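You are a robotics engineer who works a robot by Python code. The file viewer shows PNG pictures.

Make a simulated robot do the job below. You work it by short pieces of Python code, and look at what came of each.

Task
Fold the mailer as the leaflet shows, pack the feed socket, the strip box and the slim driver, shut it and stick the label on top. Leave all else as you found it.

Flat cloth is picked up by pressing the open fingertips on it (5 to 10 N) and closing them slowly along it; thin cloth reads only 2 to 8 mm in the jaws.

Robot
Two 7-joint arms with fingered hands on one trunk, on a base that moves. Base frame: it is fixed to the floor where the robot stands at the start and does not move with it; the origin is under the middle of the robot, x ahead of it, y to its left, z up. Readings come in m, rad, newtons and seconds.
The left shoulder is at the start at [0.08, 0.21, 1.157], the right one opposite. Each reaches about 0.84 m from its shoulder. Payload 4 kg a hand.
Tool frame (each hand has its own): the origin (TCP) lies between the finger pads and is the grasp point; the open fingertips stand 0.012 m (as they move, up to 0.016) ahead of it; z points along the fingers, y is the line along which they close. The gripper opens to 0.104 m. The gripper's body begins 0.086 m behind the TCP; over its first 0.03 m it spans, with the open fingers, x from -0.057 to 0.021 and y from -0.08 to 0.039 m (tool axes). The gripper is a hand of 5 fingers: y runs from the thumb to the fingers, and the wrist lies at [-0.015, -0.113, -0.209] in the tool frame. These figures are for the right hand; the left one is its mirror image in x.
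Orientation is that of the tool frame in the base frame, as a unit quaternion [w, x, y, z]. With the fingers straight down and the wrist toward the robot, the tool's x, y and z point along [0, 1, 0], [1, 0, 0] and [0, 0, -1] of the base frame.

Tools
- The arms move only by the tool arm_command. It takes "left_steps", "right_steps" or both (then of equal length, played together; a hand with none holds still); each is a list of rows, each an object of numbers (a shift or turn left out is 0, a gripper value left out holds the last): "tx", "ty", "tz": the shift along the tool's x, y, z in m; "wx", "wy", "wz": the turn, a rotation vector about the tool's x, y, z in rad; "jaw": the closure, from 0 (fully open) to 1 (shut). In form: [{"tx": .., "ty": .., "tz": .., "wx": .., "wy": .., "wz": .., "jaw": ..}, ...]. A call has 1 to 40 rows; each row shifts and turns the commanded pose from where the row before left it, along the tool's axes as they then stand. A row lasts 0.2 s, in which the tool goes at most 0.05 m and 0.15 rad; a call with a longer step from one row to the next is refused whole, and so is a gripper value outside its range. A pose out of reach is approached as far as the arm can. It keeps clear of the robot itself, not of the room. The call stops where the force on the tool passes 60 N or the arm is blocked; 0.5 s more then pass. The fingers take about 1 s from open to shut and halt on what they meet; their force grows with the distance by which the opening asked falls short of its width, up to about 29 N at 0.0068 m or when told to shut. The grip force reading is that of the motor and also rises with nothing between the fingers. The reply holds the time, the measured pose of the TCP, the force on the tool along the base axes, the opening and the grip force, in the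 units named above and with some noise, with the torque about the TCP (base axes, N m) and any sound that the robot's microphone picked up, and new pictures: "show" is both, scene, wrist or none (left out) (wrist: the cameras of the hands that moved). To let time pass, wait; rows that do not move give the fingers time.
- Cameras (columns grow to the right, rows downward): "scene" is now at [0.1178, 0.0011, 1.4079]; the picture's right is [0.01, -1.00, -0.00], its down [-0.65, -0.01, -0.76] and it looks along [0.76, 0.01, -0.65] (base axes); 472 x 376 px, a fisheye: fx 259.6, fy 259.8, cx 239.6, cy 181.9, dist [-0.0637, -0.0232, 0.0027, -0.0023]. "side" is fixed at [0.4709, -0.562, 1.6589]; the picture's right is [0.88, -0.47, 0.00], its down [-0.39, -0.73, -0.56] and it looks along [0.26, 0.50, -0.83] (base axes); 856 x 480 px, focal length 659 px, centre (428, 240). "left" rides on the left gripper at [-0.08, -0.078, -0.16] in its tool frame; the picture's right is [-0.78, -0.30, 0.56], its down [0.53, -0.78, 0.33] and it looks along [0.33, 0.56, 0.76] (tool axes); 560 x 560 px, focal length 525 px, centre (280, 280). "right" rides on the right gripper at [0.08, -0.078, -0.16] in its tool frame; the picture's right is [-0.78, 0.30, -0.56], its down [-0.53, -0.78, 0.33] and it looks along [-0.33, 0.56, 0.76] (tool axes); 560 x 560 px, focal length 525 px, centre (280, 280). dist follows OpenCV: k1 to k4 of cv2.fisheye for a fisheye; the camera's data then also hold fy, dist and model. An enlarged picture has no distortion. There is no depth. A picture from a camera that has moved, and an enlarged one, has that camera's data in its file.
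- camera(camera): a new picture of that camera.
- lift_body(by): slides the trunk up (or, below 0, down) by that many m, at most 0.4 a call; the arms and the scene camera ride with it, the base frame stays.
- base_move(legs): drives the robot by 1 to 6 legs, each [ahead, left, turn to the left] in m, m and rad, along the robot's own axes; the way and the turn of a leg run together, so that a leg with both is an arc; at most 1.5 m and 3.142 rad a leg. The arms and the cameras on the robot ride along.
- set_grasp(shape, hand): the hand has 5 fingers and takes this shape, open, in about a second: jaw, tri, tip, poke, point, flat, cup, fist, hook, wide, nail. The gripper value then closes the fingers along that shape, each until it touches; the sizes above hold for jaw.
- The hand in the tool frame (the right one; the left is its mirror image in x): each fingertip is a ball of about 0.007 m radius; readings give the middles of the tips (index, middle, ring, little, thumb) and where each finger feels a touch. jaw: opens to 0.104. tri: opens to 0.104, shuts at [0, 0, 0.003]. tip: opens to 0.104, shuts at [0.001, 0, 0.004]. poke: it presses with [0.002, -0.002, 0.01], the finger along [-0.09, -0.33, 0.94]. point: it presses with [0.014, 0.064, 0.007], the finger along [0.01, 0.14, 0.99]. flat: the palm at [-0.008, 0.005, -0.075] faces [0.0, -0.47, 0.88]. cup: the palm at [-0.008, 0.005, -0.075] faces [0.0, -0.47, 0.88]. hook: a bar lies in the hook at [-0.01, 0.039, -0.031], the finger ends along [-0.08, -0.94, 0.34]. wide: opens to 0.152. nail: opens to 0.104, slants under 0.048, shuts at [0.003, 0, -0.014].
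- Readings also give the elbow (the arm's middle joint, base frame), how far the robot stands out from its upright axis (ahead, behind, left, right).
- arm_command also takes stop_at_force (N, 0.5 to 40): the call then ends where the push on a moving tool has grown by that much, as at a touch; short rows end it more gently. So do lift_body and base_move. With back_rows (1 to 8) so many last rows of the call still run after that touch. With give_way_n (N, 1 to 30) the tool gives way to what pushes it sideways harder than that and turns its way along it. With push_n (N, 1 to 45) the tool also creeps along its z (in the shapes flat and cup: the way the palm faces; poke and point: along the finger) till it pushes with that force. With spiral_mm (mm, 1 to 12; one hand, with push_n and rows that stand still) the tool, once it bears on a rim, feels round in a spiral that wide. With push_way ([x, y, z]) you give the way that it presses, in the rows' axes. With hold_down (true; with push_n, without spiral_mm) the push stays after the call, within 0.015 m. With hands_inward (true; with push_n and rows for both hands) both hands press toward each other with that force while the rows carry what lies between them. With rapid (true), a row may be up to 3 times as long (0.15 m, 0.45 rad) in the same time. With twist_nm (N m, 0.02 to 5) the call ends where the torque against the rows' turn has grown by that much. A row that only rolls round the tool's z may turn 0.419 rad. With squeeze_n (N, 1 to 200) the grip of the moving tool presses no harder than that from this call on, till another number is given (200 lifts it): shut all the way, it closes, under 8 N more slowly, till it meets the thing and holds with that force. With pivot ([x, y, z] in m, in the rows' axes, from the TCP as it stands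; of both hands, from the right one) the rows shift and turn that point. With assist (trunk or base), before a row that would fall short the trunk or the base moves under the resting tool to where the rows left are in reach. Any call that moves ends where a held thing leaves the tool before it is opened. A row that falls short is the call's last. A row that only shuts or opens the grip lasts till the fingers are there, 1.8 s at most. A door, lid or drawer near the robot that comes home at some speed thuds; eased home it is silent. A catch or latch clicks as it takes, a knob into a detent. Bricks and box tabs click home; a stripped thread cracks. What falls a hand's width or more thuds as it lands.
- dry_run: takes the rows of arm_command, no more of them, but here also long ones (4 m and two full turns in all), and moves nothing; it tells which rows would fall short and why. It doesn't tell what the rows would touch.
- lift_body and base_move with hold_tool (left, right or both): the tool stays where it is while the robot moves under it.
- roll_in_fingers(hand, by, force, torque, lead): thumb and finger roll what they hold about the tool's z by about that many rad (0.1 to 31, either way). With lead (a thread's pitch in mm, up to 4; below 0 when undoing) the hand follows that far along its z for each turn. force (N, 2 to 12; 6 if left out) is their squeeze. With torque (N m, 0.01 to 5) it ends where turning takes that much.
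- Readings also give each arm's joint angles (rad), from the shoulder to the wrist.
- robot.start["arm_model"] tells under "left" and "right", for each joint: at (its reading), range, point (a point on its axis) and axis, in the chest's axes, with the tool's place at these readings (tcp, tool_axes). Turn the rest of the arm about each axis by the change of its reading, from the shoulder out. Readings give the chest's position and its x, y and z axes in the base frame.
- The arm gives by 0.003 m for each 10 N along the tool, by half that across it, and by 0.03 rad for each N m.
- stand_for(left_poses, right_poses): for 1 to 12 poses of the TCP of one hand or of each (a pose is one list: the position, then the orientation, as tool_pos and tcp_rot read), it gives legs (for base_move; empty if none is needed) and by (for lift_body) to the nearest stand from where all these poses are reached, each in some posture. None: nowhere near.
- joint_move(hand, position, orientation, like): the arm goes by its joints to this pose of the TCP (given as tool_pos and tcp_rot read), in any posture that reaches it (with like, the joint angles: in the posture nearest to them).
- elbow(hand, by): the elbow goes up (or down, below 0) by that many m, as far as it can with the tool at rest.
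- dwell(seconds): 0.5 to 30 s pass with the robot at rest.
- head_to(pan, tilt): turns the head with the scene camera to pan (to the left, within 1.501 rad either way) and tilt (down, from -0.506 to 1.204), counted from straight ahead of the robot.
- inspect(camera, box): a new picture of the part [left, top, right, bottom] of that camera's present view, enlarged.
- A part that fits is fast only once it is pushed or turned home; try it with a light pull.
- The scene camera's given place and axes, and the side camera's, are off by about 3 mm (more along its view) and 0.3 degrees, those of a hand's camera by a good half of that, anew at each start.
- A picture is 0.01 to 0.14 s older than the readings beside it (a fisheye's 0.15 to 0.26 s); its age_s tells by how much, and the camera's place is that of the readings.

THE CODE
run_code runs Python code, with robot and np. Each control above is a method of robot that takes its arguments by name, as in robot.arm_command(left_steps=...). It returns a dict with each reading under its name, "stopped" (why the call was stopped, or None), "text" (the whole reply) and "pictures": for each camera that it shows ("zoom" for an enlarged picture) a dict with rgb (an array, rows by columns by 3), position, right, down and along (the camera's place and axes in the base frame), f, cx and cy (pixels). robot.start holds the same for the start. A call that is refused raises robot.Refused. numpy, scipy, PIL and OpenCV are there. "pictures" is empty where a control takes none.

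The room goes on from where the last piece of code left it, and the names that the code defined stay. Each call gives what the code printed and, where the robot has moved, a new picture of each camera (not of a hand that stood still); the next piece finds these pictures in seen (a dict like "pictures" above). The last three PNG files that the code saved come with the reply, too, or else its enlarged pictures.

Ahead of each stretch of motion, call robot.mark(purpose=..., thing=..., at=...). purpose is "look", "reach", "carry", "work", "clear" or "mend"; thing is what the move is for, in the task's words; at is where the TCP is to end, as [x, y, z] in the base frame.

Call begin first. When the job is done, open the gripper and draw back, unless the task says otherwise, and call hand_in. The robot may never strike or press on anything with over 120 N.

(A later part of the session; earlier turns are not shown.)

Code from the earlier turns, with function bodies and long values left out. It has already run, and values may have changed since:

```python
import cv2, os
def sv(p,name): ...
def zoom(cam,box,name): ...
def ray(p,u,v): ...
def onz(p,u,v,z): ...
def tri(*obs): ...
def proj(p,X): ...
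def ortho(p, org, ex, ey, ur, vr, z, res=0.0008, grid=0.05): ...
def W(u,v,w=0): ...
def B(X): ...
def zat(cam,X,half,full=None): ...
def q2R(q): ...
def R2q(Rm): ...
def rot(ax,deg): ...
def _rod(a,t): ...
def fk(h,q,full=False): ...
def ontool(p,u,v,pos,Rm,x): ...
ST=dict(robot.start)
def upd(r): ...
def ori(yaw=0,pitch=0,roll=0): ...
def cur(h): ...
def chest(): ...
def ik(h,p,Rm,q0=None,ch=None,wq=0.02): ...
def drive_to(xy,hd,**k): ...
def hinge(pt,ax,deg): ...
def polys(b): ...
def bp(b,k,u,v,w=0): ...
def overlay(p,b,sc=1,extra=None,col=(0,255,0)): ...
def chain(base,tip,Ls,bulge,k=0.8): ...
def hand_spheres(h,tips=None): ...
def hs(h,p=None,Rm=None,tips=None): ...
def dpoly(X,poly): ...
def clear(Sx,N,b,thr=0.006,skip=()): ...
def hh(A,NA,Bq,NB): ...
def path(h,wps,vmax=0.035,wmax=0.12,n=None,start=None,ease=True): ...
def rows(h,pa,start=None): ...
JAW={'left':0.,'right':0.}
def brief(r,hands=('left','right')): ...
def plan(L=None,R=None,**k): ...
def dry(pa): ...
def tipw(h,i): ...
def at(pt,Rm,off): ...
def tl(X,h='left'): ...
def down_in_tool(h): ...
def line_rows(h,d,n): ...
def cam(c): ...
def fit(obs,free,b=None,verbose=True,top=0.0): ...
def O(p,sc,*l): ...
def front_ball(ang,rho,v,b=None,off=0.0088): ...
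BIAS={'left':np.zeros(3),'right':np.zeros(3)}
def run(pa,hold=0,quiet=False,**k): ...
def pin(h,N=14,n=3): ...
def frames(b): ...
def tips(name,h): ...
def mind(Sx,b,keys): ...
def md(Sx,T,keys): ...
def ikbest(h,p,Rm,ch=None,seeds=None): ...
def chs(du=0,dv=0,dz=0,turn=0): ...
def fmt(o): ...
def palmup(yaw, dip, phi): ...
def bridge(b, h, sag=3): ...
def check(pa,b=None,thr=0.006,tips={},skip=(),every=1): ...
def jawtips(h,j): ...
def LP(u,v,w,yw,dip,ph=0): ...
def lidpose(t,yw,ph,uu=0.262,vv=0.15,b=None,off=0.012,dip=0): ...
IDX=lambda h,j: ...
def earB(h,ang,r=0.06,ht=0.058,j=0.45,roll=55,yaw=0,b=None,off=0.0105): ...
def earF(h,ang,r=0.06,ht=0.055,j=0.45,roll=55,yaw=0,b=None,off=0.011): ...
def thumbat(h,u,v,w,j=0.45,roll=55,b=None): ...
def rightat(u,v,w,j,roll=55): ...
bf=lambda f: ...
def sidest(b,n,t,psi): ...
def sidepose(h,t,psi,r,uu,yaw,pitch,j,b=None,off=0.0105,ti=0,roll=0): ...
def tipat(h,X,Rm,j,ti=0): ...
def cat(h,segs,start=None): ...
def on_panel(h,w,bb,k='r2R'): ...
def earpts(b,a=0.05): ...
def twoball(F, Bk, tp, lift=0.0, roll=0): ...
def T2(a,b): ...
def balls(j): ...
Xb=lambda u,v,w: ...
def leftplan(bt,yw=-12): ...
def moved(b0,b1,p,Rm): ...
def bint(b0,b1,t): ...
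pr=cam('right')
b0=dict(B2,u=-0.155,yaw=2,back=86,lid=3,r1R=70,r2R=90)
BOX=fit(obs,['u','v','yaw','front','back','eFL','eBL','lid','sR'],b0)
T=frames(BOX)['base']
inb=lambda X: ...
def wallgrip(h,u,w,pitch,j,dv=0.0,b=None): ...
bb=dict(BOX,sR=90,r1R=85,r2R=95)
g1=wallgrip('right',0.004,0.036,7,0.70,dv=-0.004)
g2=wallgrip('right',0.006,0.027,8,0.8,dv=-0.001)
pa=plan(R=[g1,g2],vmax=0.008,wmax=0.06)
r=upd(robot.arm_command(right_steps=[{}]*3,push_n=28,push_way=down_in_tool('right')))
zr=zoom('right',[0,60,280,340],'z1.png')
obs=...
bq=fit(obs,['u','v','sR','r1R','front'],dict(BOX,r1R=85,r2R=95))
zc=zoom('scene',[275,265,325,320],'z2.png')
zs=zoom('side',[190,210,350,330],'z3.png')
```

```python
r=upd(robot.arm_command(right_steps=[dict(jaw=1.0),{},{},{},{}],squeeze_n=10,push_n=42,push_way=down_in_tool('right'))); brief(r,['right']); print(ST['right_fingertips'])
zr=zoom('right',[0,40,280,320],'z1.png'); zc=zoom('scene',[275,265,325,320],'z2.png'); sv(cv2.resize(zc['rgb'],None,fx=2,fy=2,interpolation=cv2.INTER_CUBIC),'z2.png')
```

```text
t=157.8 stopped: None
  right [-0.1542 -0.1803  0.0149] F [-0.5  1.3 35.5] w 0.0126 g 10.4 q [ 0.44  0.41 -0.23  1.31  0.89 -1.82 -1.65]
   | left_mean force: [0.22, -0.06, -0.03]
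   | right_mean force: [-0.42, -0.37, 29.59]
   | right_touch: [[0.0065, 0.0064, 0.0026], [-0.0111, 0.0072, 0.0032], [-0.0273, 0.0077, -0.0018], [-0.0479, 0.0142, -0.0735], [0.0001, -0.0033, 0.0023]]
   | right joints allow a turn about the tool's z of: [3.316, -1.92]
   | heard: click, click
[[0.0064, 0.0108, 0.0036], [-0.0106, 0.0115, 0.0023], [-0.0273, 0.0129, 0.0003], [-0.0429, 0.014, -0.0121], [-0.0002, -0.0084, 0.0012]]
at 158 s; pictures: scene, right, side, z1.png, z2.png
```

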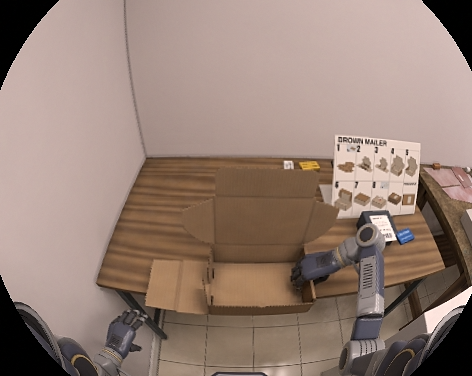

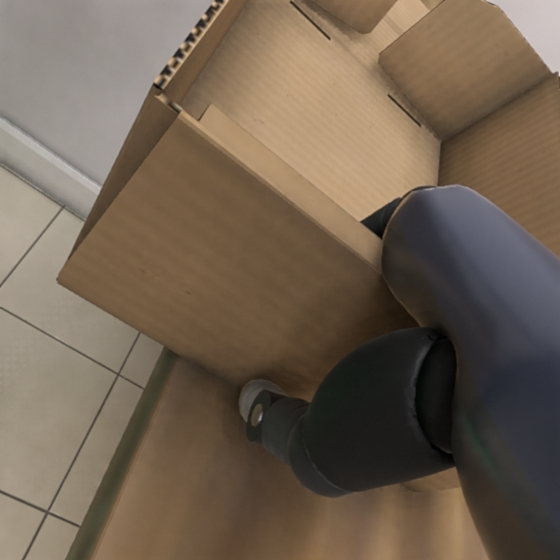

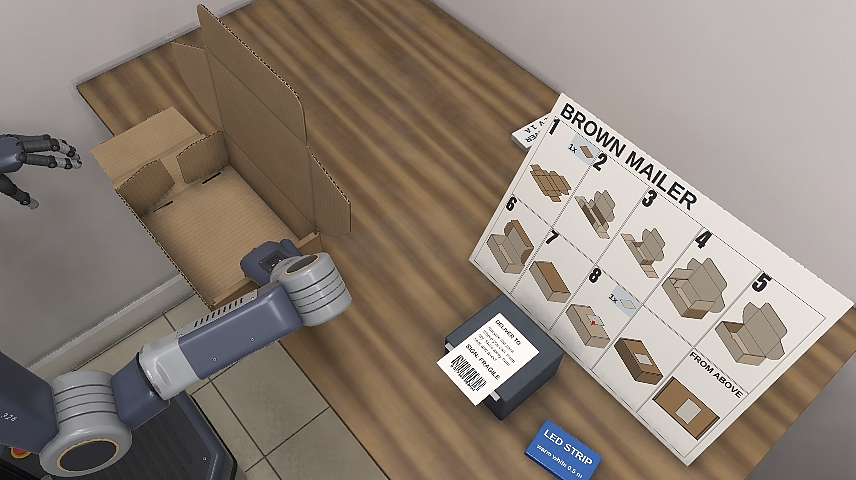

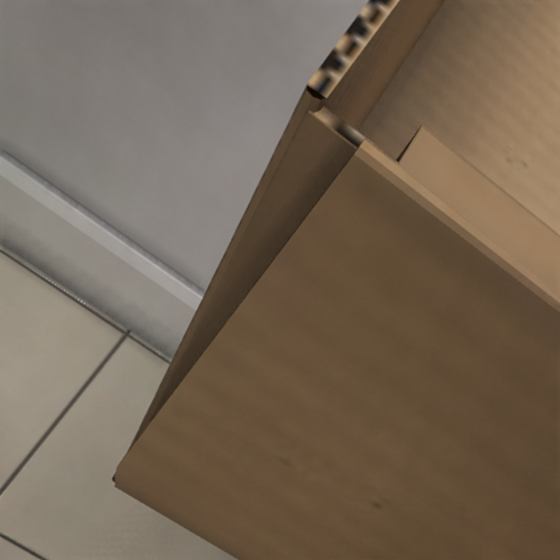

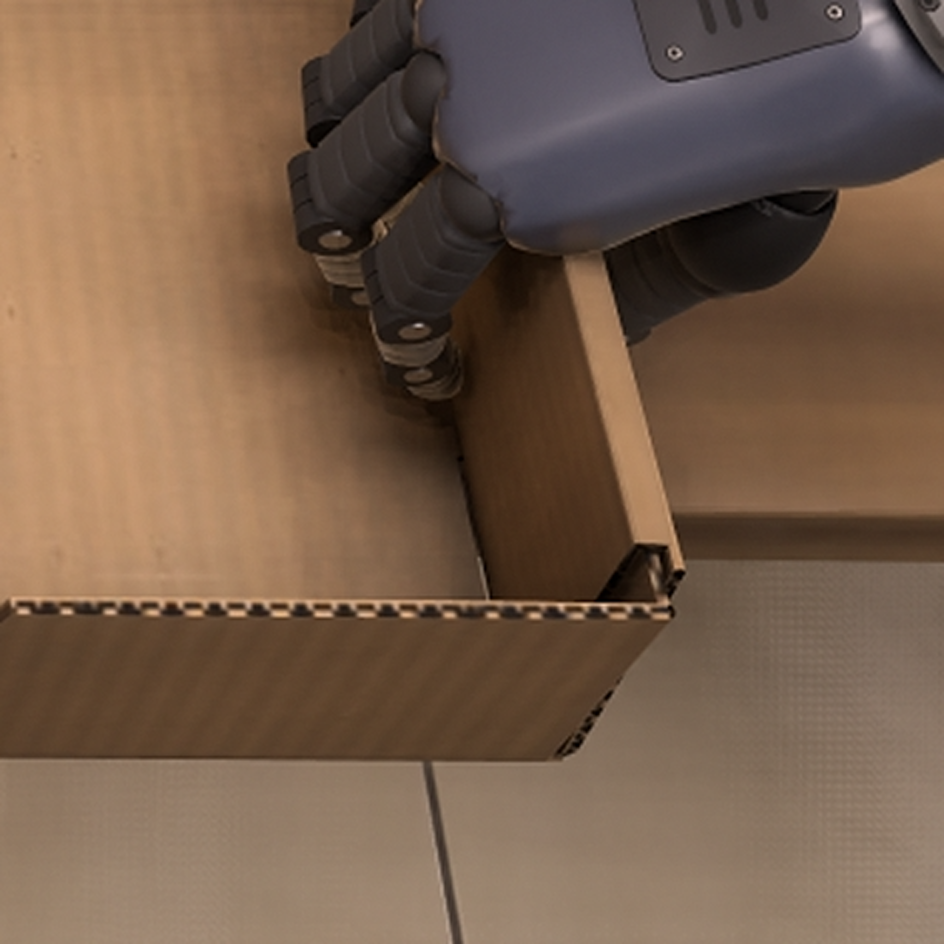

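```python
pl=cam('left'); pr=seen['right']; zs=zoom('side',[80,90,280,250],'z1.png')
b0=dict(BOX,u=-0.152,v=-0.048,yaw=2,front=85.5,back=85.5,sR=90,r1R=90,r2R=90)
sv(overlay(zs,b0,2),'z1.png'); sv(overlay(pl,b0,2),'l.png')
```

```text
at 158 s; pictures: z1.png, l.png
```

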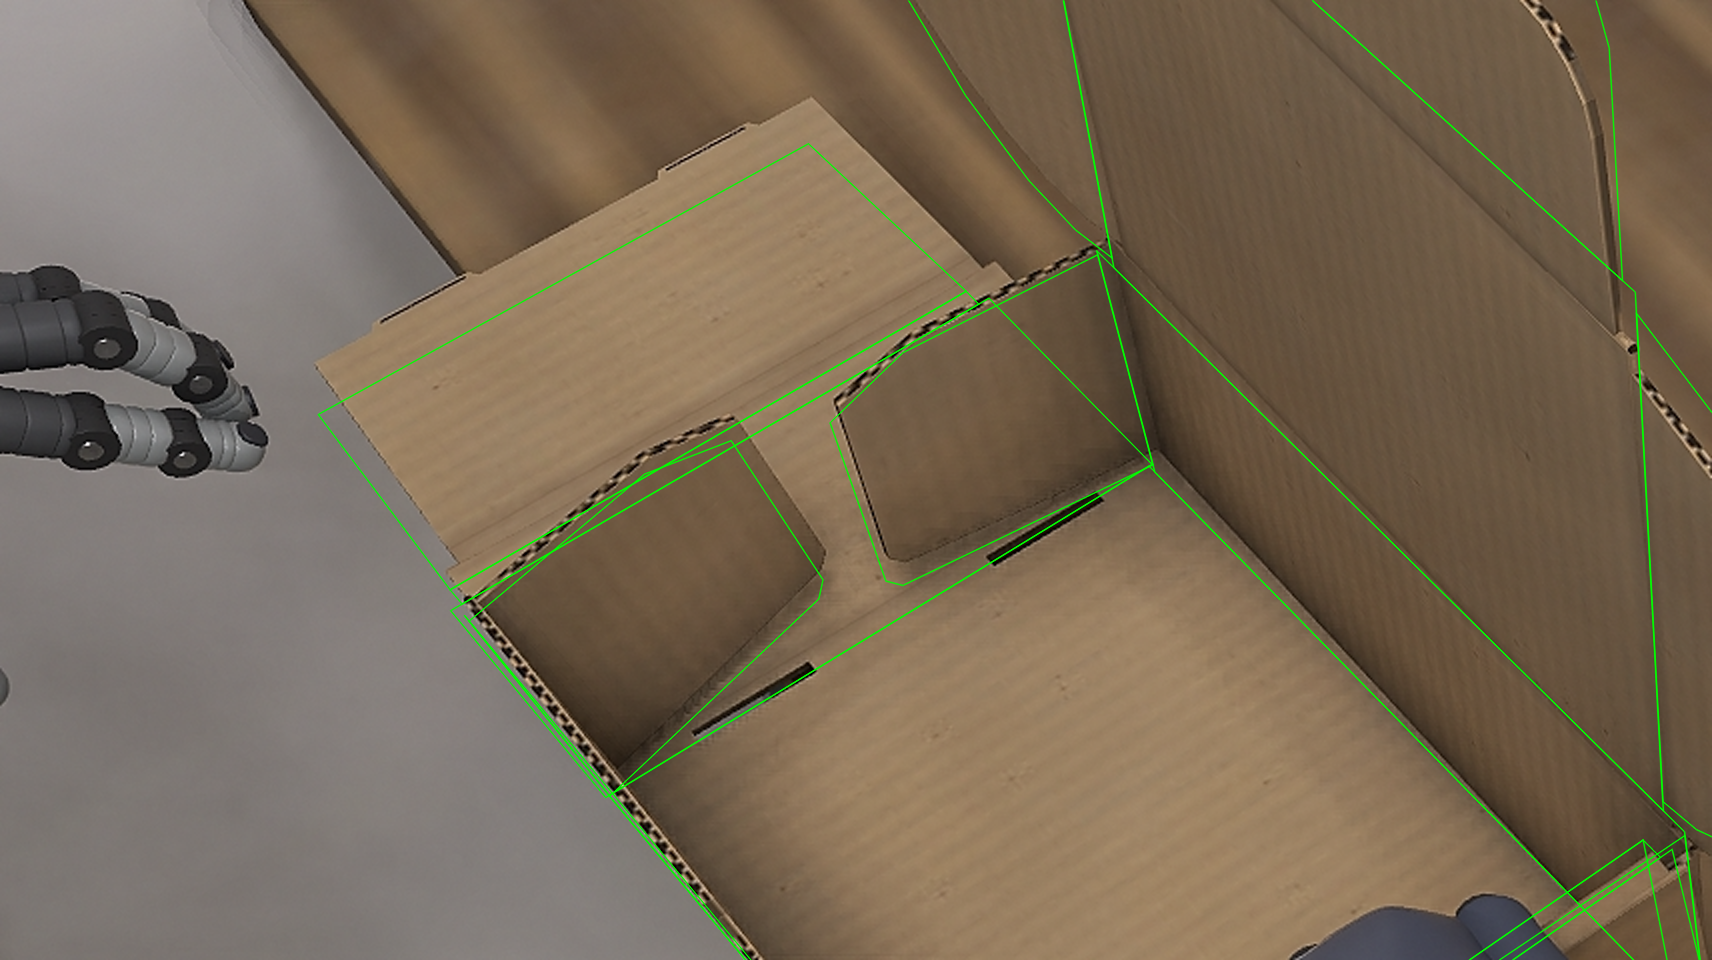

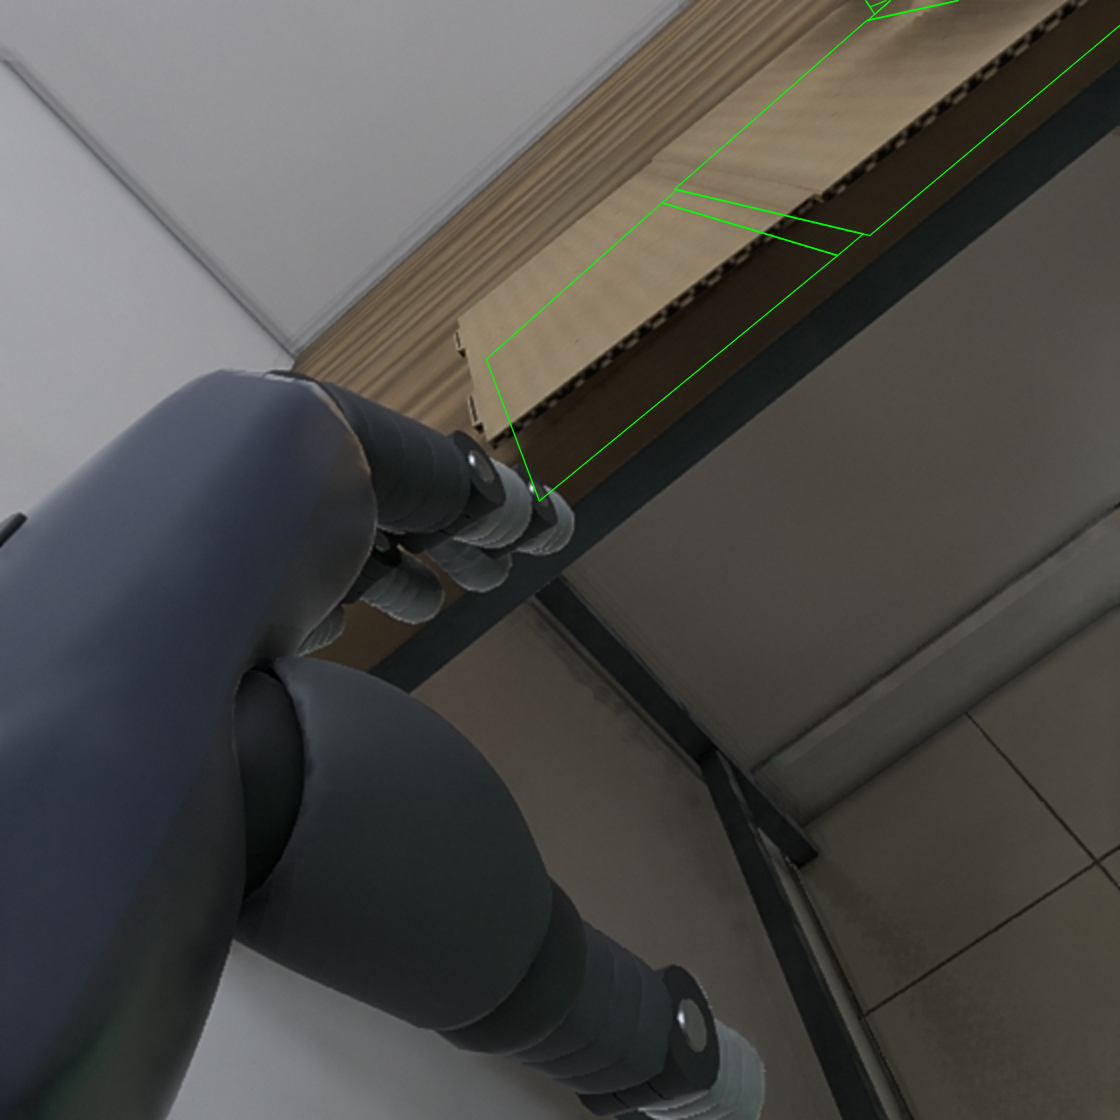

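```python
obs=O(zs,2,(316,364,'r2L',(-0.081,0.315,0.0015)),(811,97,'r2L',(0.081,0.315,0.0015)),(467,600,'front',(-0.1745,0.131)),(837,403,'eBL',(0.157,0.213)),(888,555,'eBL',(0.094,0.213)),(735,417,'eFL',(-0.157,0.213)),(825,553,'eFL',(-0.094,0.213)),(1108,243,'back',(0.1735,0.131)),(1158,452,'base',(0.085,0.131,0.0015)),(1690,848,'back',(0.1735,-0.131)))+O(pl,2,(494,442,'r2L',(-0.081,0.315)),(820,197,'sL',(-0.0875,0.222)))+O(pr,1,(57,279,'sR',(-0.0875,-0.134,-0.0015)),(158,85,'front',(-0.1745,-0.131)),(181,111,'sR',(-0.0875,-0.222)))
Bt=fit(obs,['u','v','w','yaw','roll','front','back','eFL','eBL','sR'],dict(b0,roll=2,w=0.007))
```

```text
{'u': -0.1494, 'v': -0.0479, 'w': 0.0053, 'yaw': 1.2411, 'roll': 2.07, 'front': 84.5492, 'back': 86.813, 'eFL': 78.126, 'eBL': 85.3571, 'sR': 91.1111} res mm [-0.3 -0.   0.8  0.  -0.1 -1.5 -1.   0.1  0.5  0.2  0.1 -0.3  0.6 -0.8 -0.8 -2.4 -0.2 -1.3  0.5  0.  -0.2  2.   2.  -0.4 -2.2  1.6 -1.1  0.2  0.  -0. ]
at 158 s; pictures: none, as the robot has not moved
```

```python
BOX=dict(Bt,roll=0,w=0.002,sR=90,lid=-2); BOX['v']+=0.0003
c=bp(BOX,'r2L',-0.081,0.315); print(c)
p,Rm=cur('right'); BIAS['right']=np.array([0,0,-0.010])
Rp=ori(BOX['yaw']+45,6); pp=bp(BOX,'base',0.02,-0.035,0.018)
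wr=[(p+[0,0,0.003],Rm,0.72),(p+[0,0.002,0.055],Rm,0.68),(p+[0.002,0.012,0.098],ori(BOX['yaw']+84,7),0.7),(bp(BOX,'base',0.016,-0.07,0.108),ori(BOX['yaw']+62,6),0.92),(pp+[0,0,0.05],Rp,1.0),(pp,Rp,1.0)]
RL=ori(-10,30); vv=c[1]-0.018
wl=[tipat('left',[c[0]-0.02,vv,-0.024],RL,0.05),tipat('left',[c[0]+0.016,vv,-0.026],RL,0.05)]
pa=plan(L=wl,R=wr,vmax=0.028); print(len(pa['right'])); check(pa,every=1); dry(pa)
```

```text
[-0.2372  0.2656  0.002 ]
14
0 ('l', [-0.313, 0.276, -0.02], []) ('r', [-0.154, -0.18, 0.015], ['base/idx3:4', 'eFR/palm:4', 'eBR/lit1:2', 'sR/palm:-1', 'r1R/palm:-3', 'r2R/palm:-3', 'table/th3:4']) idx2-idx1:406 
1 ('l', [-0.313, 0.273, -0.027], []) ('r', [-0.154, -0.18, 0.021], ['sR/palm:4', 'r1R/lit1:2', 'r2R/lit1:2']) idx2-idx1:398 
2 ('l', [-0.312, 0.269, -0.034], []) ('r', [-0.154, -0.179, 0.048], []) idx2-idx1:399 
3 ('l', [-0.311, 0.267, -0.04], []) ('r', [-0.154, -0.178, 0.078], []) idx1-idx1:401 
4 ('l', [-0.309, 0.264, -0.044], []) ('r', [-0.153, -0.172, 0.108], []) idx1-idx2:402 
5 ('l', [-0.308, 0.263, -0.048], []) ('r', [-0.15, -0.162, 0.113], []) idx1-idx2:397 
6 ('l', [-0.306, 0.262, -0.049], []) ('r', [-0.143, -0.148, 0.112], []) idx1-idx2:389 
7 ('l', [-0.303, 0.262, -0.05], []) ('r', [-0.136, -0.131, 0.111], []) idx1-idx2:378 
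8 ('l', [-0.299, 0.262, -0.051], []) ('r', [-0.132, -0.116, 0.11], []) idx1-idx2:368 
9 ('l', [-0.294, 0.262, -0.051], []) ('r', [-0.13, -0.099, 0.1], []) idx1-idx2:351 
10 ('l', [-0.288, 0.262, -0.051], ['r2L/idx2:5']) ('r', [-0.129, -0.085, 0.081], []) idx2-idx2:334 
11 ('l', [-0.281, 0.262, -0.051], ['r2L/idx2:-0']) ('r', [-0.129, -0.082, 0.061], []) idx2-idx2:325 
12 ('l', [-0.274, 0.262, -0.052], ['r2L/mid2:-5']) ('r', [-0.129, -0.082, 0.035], []) idx2-idx1:316 
13 ('l', [-0.27, 0.262, -0.052], ['r2L/mid2:-8']) ('r', [-0.129, -0.082, 0.02], []) idx2-idx1:311 
dry: every row is in reach
left fingertips at the last pose, as now bent (base frame): [[0.332, 0.38, 0.753], [0.332, 0.397, 0.754], [0.329, 0.414, 0.757], [0.317, 0.428, 0.77], [0.234, 0.381, 0.699]]
right fingertips at the last pose, as now bent (base frame): [[0.495, 0.092, 0.78], [0.51, 0.084, 0.78], [0.524, 0.076, 0.783], [0.538, 0.068, 0.795], [0.49, 0.072, 0.781]]
at 158 s; pictures: scene, side
```

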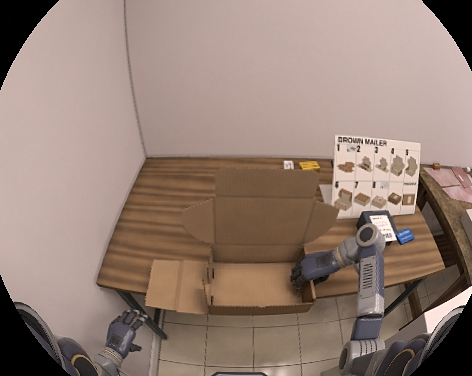

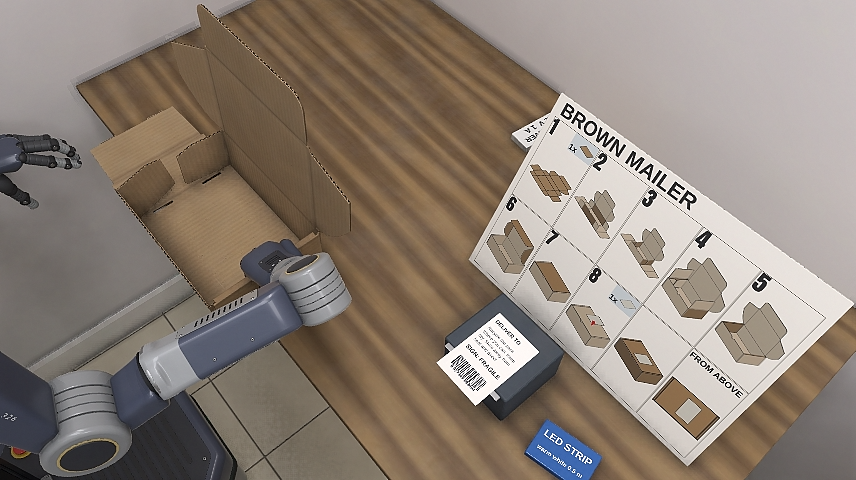

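```python
wl=[tipat('left',[c[0]-0.022,vv,-0.034],RL,0.05),tipat('left',[c[0]+0.016,vv,-0.039],RL,0.05)]
pa=plan(L=wl,R=wr,vmax=0.028); check(pa,every=13)
robot.mark(purpose='reach',thing='floor and left flap of the mailer',at=W(*pp).tolist())
r=run(pa,squeeze_n=200)
r=pin('right',22)
```

```text
0 ('l', [-0.313, 0.276, -0.021], []) ('r', [-0.154, -0.18, 0.015], ['base/idx3:4', 'eFR/palm:4', 'eBR/lit1:2', 'sR/palm:-1', 'r1R/palm:-3', 'r2R/palm:-3', 'table/th3:4']) idx2-idx1:406 
13 ('l', [-0.27, 0.262, -0.065], ['r2L/idx1:-2']) ('r', [-0.129, -0.082, 0.02], []) idx2-idx1:314 
t=161.1 stopped: None
  left [-0.2698  0.2619 -0.0652] F [ 0.4 -0.5  0.4] w 0.0972 g 0.0 q [ 0.23 -0.6   0.32  1.62  1.74 -0.69 -1.89]
  right [-0.1295 -0.0834  0.0137] F [ 1.3 -1.7  2.1] w 0.0 g 28.5 q [ 0.16  0.14 -0.25  1.66  0.53 -1.23 -0.74]
   | left joints allow a turn about the tool's z of: [4.189, -0.175]
   | right joints allow a turn about the tool's z of: [3.84, -2.967]
t=162.0 stopped: None
  right [-0.1275 -0.0816  0.0125] F [ 0.  -0.3 20.8] w 0.0 g 29.0 q [ 0.16  0.13 -0.25  1.65  0.54 -1.21 -0.76]
   | left_mean force: [0.33, 0.3, 0.19]
   | right_mean force: [-0.18, -1.61, 14.67]
   | right_still pressing with: 22
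   | right joints allow a turn about the tool's z of: [3.84, -2.967]
at 162 s; pictures: scene, right, left, side
```

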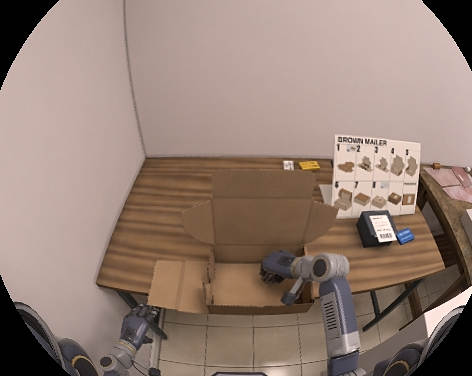

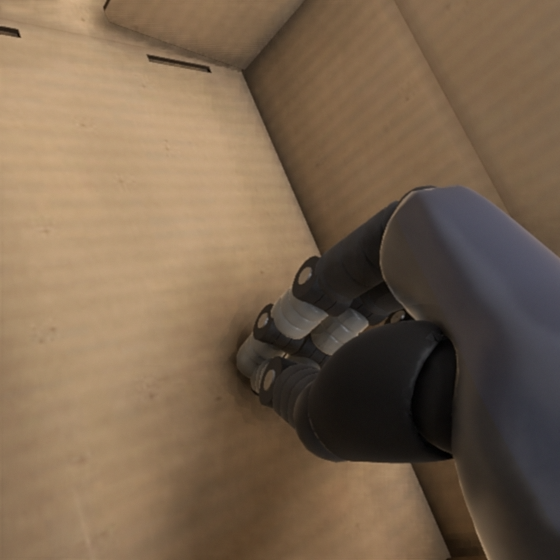

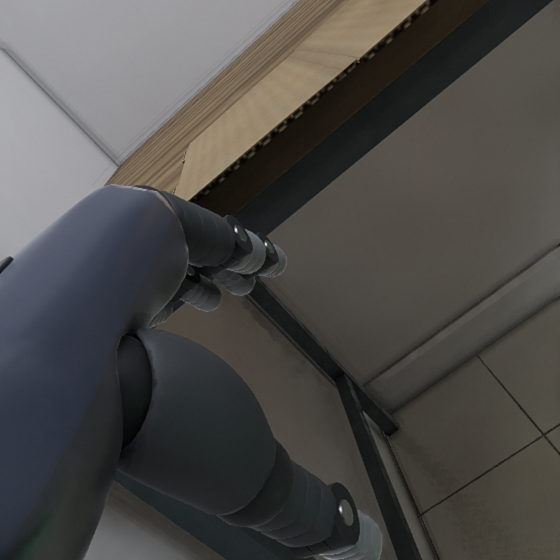

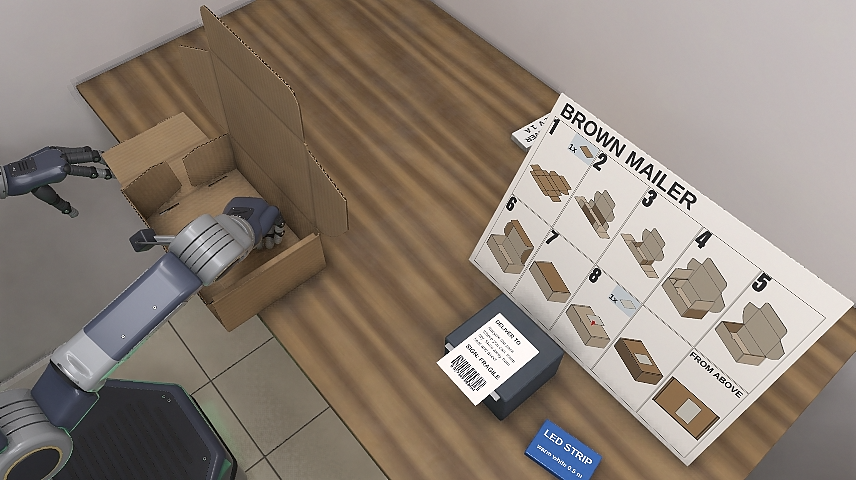

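```python
pl=seen['left']; pr=seen['right']; zs=zoom('side',[70,90,370,350],'z1.png')
sv(overlay(zs,BOX,2),'z1.png')
```

```text
at 162 s; pictures: z1.png
```

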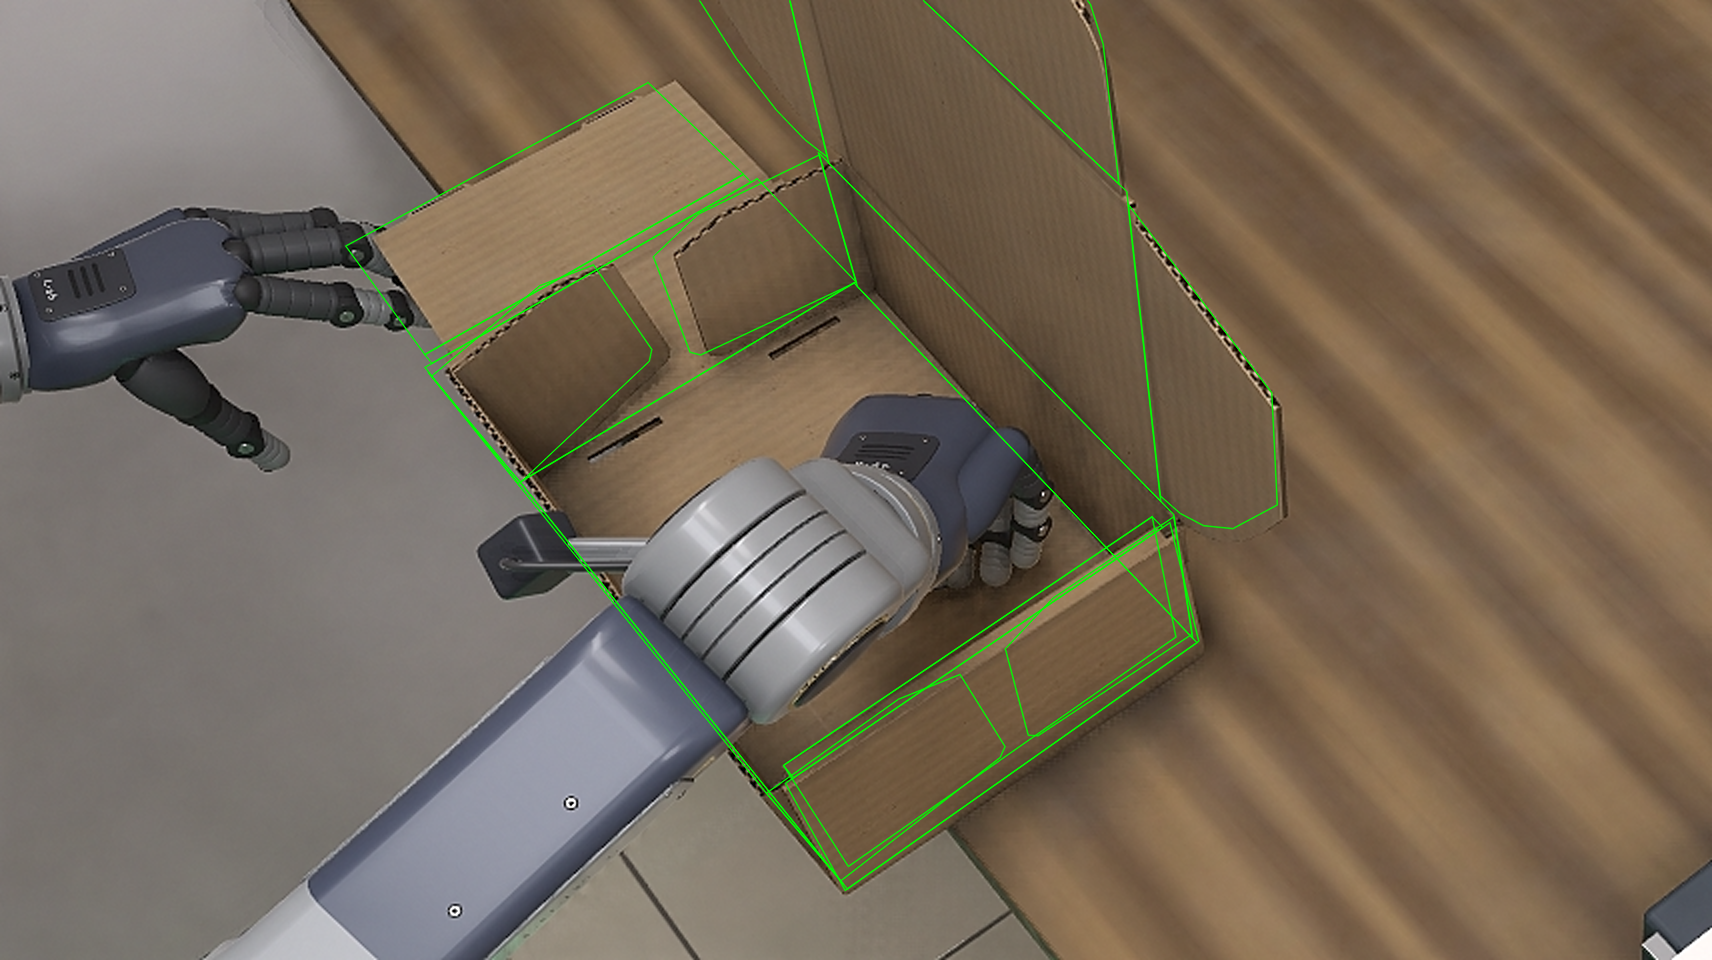

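```python
obs=O(zs,2,(373,233,'r2L',(-0.081,0.315,0.0015)),(675,80,'r2L',(0.081,0.315,0.0015)),(448,371,'front',(-0.1745,0.131)),(846,894,'sR',(-0.0875,-0.134,-0.0015)),(1204,652,'sR',(0.0875,-0.134,-0.0015)),(676,257,'eBL',(0.157,0.213)),(613,265,'eFL',(-0.157,0.213)),(836,162,'back',(0.1735,0.131)),(1279,405,'dustR',(0.309,-0.2015)),(874,288,'base',(0.085,0.131,0.0015)),(1178,522,'back',(0.1735,-0.131)),(786,788,'sR',(-0.0875,-0.222)))+O(pl,1,(359,60,'sL',(-0.0875,0.222)))+O(pr,1,(243,70,'base',(0.085,0.131,0.0015)))
BOX=fit(obs,['u','v','yaw','front','back','eFL','eBL','lid','sR'],BOX); c=bp(BOX,'r2L',-0.081,0.315); print(c,tipw('left',0))
SEQL=[(18,8,0.066,-0.064,20,30,0.05),(32,15,0.063,-0.058,34,28,0.05),(45,16,0.060,-0.046,52,24,0.1),(60,16,0.062,-0.03,72,18,0.15),(76,18,0.064,-0.012,86,15,0.2),(88,26,0.068,-0.006,90,13,0.2),(90,50,0.07,-0.004,90,10,0.2),(90,75,0.069,-0.002,90,7,0.2),(90,95,0.067,0.0,90,4,0.22)]
w_a=tipat('left',bp(BOX,'r2L',-0.067,0.298,-0.006),RL,0.05)
q=np.array(ST['left_joint angles'])
for s in SEQL:
    w=sidepose('left',*s); b_=sidest(BOX,'L',*s[:2]); Sx,N=hs('left',w[0],w[1],jawtips('left',w[2])); o=ik('left',w[0],w[1],q0=q); q=o[0]
    print(w[0].round(3),'vmax %.3f'%(Sx[:,1]+Sx[:,3]).max(),fmt(o),clear(Sx,N,b_,0.008),hh(Sx,N,*hs('right')))
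pa={'left':cat('left',[([w_a],0.016,0.1,False),([sidepose('left',*s) for s in SEQL[:3]],0.018,0.1)])}; print(len(pa['left'])); dry(pa); check(pa,every=1,skip=('r2L','r1L','sL'))
```

```text
{'u': -0.1463, 'v': -0.0512, 'yaw': -0.4671, 'front': 84.0717, 'back': 87.5172, 'eFL': 79.8325, 'eBL': 86.7744, 'lid': -3.7902, 'sR': 89.4824} res mm [-1.6 -0.3  0.3 -2.5 -2.1 -2.1  0.2  1.   1.6  1.  -1.3  0.9  0.7 -0.9  0.7 -3.8  0.4  0.8 -0.2 -0.8  0.4  2.  -0.2  0.1  0.2 -5.2 -0.6 -1.2]
[-0.2248  0.2645  0.002 ] [-0.2225  0.2465 -0.0415]
[-0.253  0.261  0.026] vmax 0.407 [ 0.08 -0.56  0.53  1.89  1.46 -0.93 -1.48] e=0.000/0.00 el=[-0.69  0.18  0.18] ['r2L/idx2:-6'] idx2-palm:291
[-0.241  0.248  0.068] vmax 0.433 [-0.05 -0.36  0.74  1.94  1.33 -1.31 -1.33] e=0.000/0.00 el=[-0.64  0.2   0.15] ['r2L/idx2:-8'] idx3-palm:265
[-0.216  0.232  0.098] vmax 0.448 [ 0.03  0.06  0.74  1.86  1.07 -1.83 -1.33] e=0.000/0.00 el=[-0.52  0.19  0.13] ['r2L/idx2:-6'] idx3-palm:238
[-0.184  0.204  0.129] vmax 0.428 [ 0.56  0.34 -0.06  1.7   1.09 -1.98 -1.26] e=0.000/0.00 el=[-0.45  0.25  0.14] ['r2L/idx2:-2'] idx3-palm:206
[-0.154  0.159  0.149] vmax 0.375 [ 0.47  0.54 -0.23  1.55  1.15 -1.98 -1.23] e=0.000/0.00 el=[-0.4   0.27  0.16] ['r2L/idx2:0'] mid3-palm:163
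[-0.145  0.115  0.155] vmax 0.324 [ 0.36  0.59 -0.28  1.52  1.13 -1.93 -1.18] e=0.000/0.00 el=[-0.38  0.27  0.17] ['r2L/mid3:3'] mid3-palm:123
[-0.143  0.081  0.144] vmax 0.281 [ 0.29  0.58 -0.33  1.53  1.07 -1.86 -1.13] e=0.000/0.00 el=[-0.38  0.26  0.17] ['r2L/mid3:3'] mid3-palm:87
[-0.141  0.063  0.121] vmax 0.253 [ 0.25  0.56 -0.37  1.51  1.   -1.79 -1.13] e=0.000/0.00 el=[-0.38  0.25  0.16] ['r2L/mid3:3'] mid3-palm:59
[-0.139  0.058  0.099] vmax 0.237 [ 0.23  0.55 -0.4   1.48  0.94 -1.75 -1.14] e=0.000/0.00 el=[-0.38  0.25  0.16] ['r2L/mid3:3'] mid2-palm:48
12
dry: every row is in reach
left fingertips at the last pose, as now bent (base frame): [[0.378, 0.329, 0.897], [0.39, 0.341, 0.898], [0.4, 0.355, 0.901], [0.401, 0.372, 0.916], [0.303, 0.399, 0.854]]
0 ('l', [-0.267, 0.262, -0.053], []) idx2-idx1:309 
1 ('l', [-0.263, 0.262, -0.041], []) idx2-idx1:306 
2 ('l', [-0.259, 0.262, -0.03], []) idx2-idx1:303 
3 ('l', [-0.258, 0.262, -0.011], []) idx2-idx1:299 
4 ('l', [-0.256, 0.261, 0.006], []) idx2-idx1:295 
5 ('l', [-0.253, 0.261, 0.023], []) idx3-idx1:292 
6 ('l', [-0.25, 0.258, 0.041], []) idx2-palm:284 
7 ('l', [-0.245, 0.252, 0.058], []) idx3-palm:273 
8 ('l', [-0.239, 0.247, 0.071], []) idx3-palm:263 WALL 0.434
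9 ('l', [-0.233, 0.242, 0.082], []) idx3-palm:254 WALL 0.441
10 ('l', [-0.225, 0.237, 0.092], []) idx3-palm:246 WALL 0.445
11 ('l', [-0.216, 0.232, 0.098], []) idx3-palm:238 WALL 0.448
at 162 s; pictures: scene, side
```

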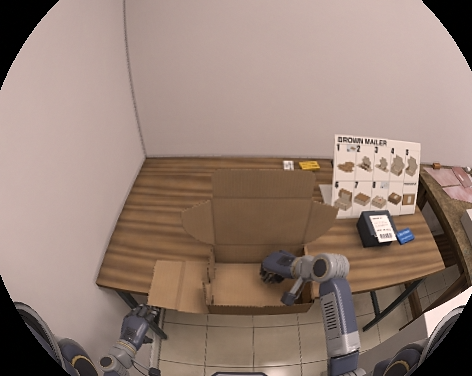

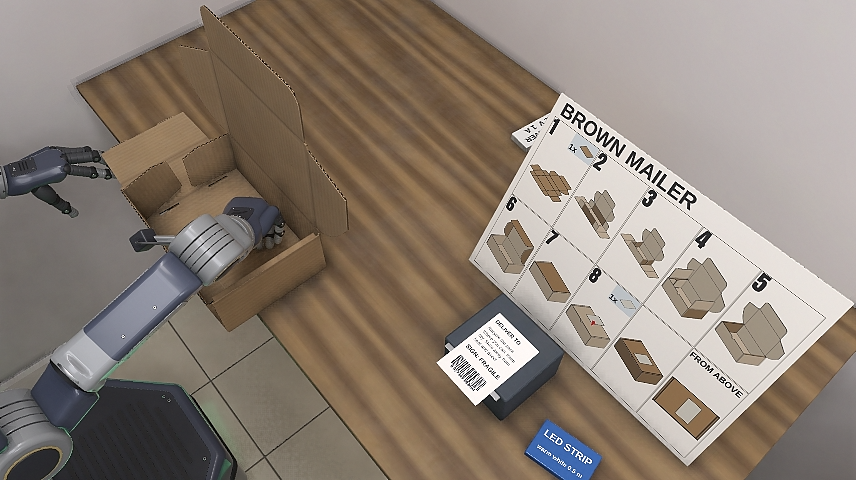

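```python
SEQL[0]=(18,8,0.066,-0.064,16,29,0.05); SEQL[1]=(32,15,0.063,-0.058,27,26,0.05); SEQL[2]=(45,16,0.060,-0.046,44,20,0.1); SEQL[3]=(60,16,0.062,-0.03,68,17,0.15)
pa={'left':cat('left',[([w_a],0.016,0.1,False),([sidepose('left',*s) for s in SEQL[:3]],0.018,0.1)])}
vm=max((lambda S_:(S_[:,1]+S_[:,3]).max())(hs('left',x[0],x[1],jawtips('left',x[2]))[0]) for x in pa['left']+[sidepose('left',*SEQL[3])]); print(vm)
t=robot.dry_run(left_steps=rows('left',pa['left']+[sidepose('left',*s) for s in SEQL[3:]]))['text']; print(t[:200])
if vm<0.44 and 'every row' in t:
    robot.mark(purpose='work',thing='left side flap of the mailer',at=W(*pa['left'][-1][0]).tolist())
    r=run(pa)
```

```text
0.4226520334324468
every row is in reach
left fingertips at the last pose, as now bent (base frame): [[0.462, 0.159, 0.879], [0.479, 0.161, 0.879], [0.495, 0.165, 0.883], [0.508, 0.172, 0.9], [0.444, 0.269, 0.873]]
t=165.4 stopped: None
  left [-0.2213  0.2282  0.1009] F [-0.3  1.   0.3] w 0.0957 g 0.1 q [-0.36 -0.09  1.02  2.01  1.06 -1.65 -1.15]
   | left_touch: [-, [0.0051, 0.0679, -0.022], -, -, -]
   | right_still pressing with: 22
   | left joints allow a turn about the tool's z of: [0.349, -2.269]
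at 165 s; pictures: scene, left, side
```

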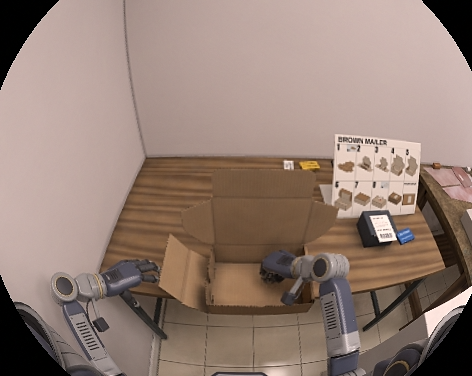

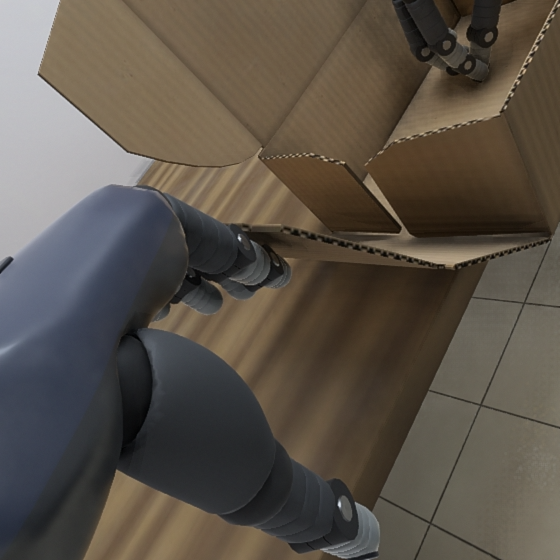

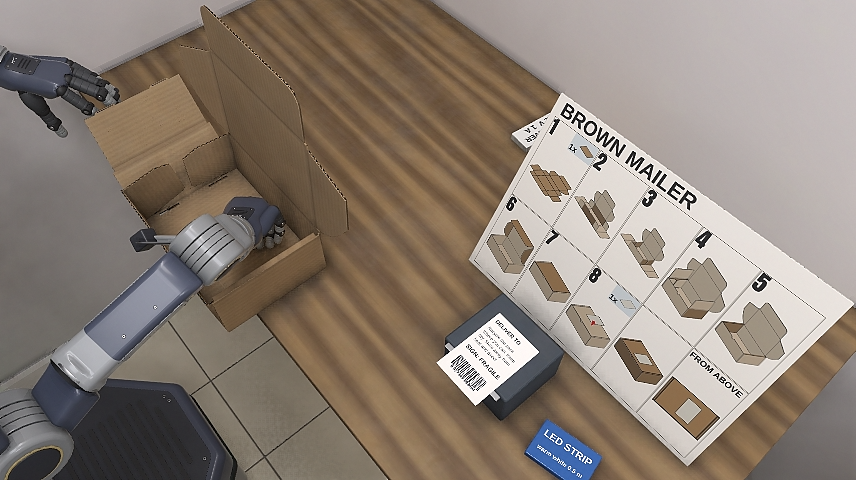

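```python
print(B(ST['left_elbow']))
q=np.array(ST['left_joint angles'])
for s in SEQL[3:]:
    w=sidepose('left',*s); o=ik('left',w[0],w[1],q0=q); q=o[0]; print(w[0].round(3),fmt(o))
pl=seen['left']
obs=O(pl,1,(455,268,'sL',(-0.0875,0.222)),(283,229,'r2L',(-0.081,0.315)))+O(seen['side'],1,(85,122,'r2L',(-0.081,0.315)),(178,74,'r2L',(0.081,0.315)))
b_=fit(obs,['sL','r2L'],dict(BOX,sL=45,r1L=8,r2L=8)); T=frames(b_)['r2L']; print([((tipw('left',i)-T[:3,3])@T[:3,:3]).round(3) for i in (0,1,2)])
```

```text
[-0.5578  0.205   0.1294]
[-0.187  0.203  0.13 ] [ 0.44  0.31  0.08  1.77  1.02 -1.98 -1.22] e=0.000/0.00 el=[-0.45  0.24  0.13]
[-0.154  0.159  0.149] [ 0.47  0.54 -0.23  1.55  1.15 -1.98 -1.23] e=0.000/0.00 el=[-0.4   0.28  0.16]
[-0.145  0.115  0.155] [ 0.36  0.59 -0.28  1.52  1.13 -1.93 -1.18] e=0.000/0.00 el=[-0.38  0.27  0.17]
[-0.143  0.081  0.144] [ 0.29  0.59 -0.33  1.53  1.07 -1.86 -1.13] e=0.000/0.00 el=[-0.38  0.26  0.17]
[-0.141  0.063  0.121] [ 0.24  0.57 -0.37  1.51  1.   -1.79 -1.13] e=0.000/0.00 el=[-0.38  0.25  0.16]
[-0.139  0.058  0.099] [ 0.22  0.55 -0.4   1.48  0.94 -1.75 -1.14] e=0.000/0.00 el=[-0.38  0.25  0.16]
{'sL': 39.4492, 'r2L': 18.3788} res mm [-1.7  2.9 -1.3 -1.3 -2.1 -3.2  1.1 -0.7]
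[array([-0.046,  0.289, -0.012]), array([-0.032,  0.295, -0.018]), array([-0.021,  0.303, -0.03 ])]
at 165 s; pictures: none, as the robot has not moved
```

```python
pa=plan(L=[sidepose('left',*s) for s in SEQL[3:8]],vmax=0.016,wmax=0.11); print(len(pa['left']))
robot.mark(purpose='work',thing='left side wall of the mailer',at=W(*pa['left'][-1][0]).tolist())
r=run(pa); print(B(ST['left_elbow']))
pl=cam('left'); sv(overlay(pl,sidest(BOX,'L',90,75),2),'l.png')
```

```text
16
t=169.2 stopped: None
  left [-0.1412  0.0624  0.122 ] F [-0.6  1.   1.9] w 0.0847 g 0.1 q [ 0.31  0.58 -0.47  1.52  1.05 -1.77 -1.11]
   | left_touch: [-, [0.0099, 0.0488, 0.0121], -, -, -]
   | right_still pressing with: 22
   | left joints allow a turn about the tool's z of: [2.269, -2.443]
[-0.3755  0.2652  0.1629]
at 169 s; pictures: scene, left, side, l.png
```

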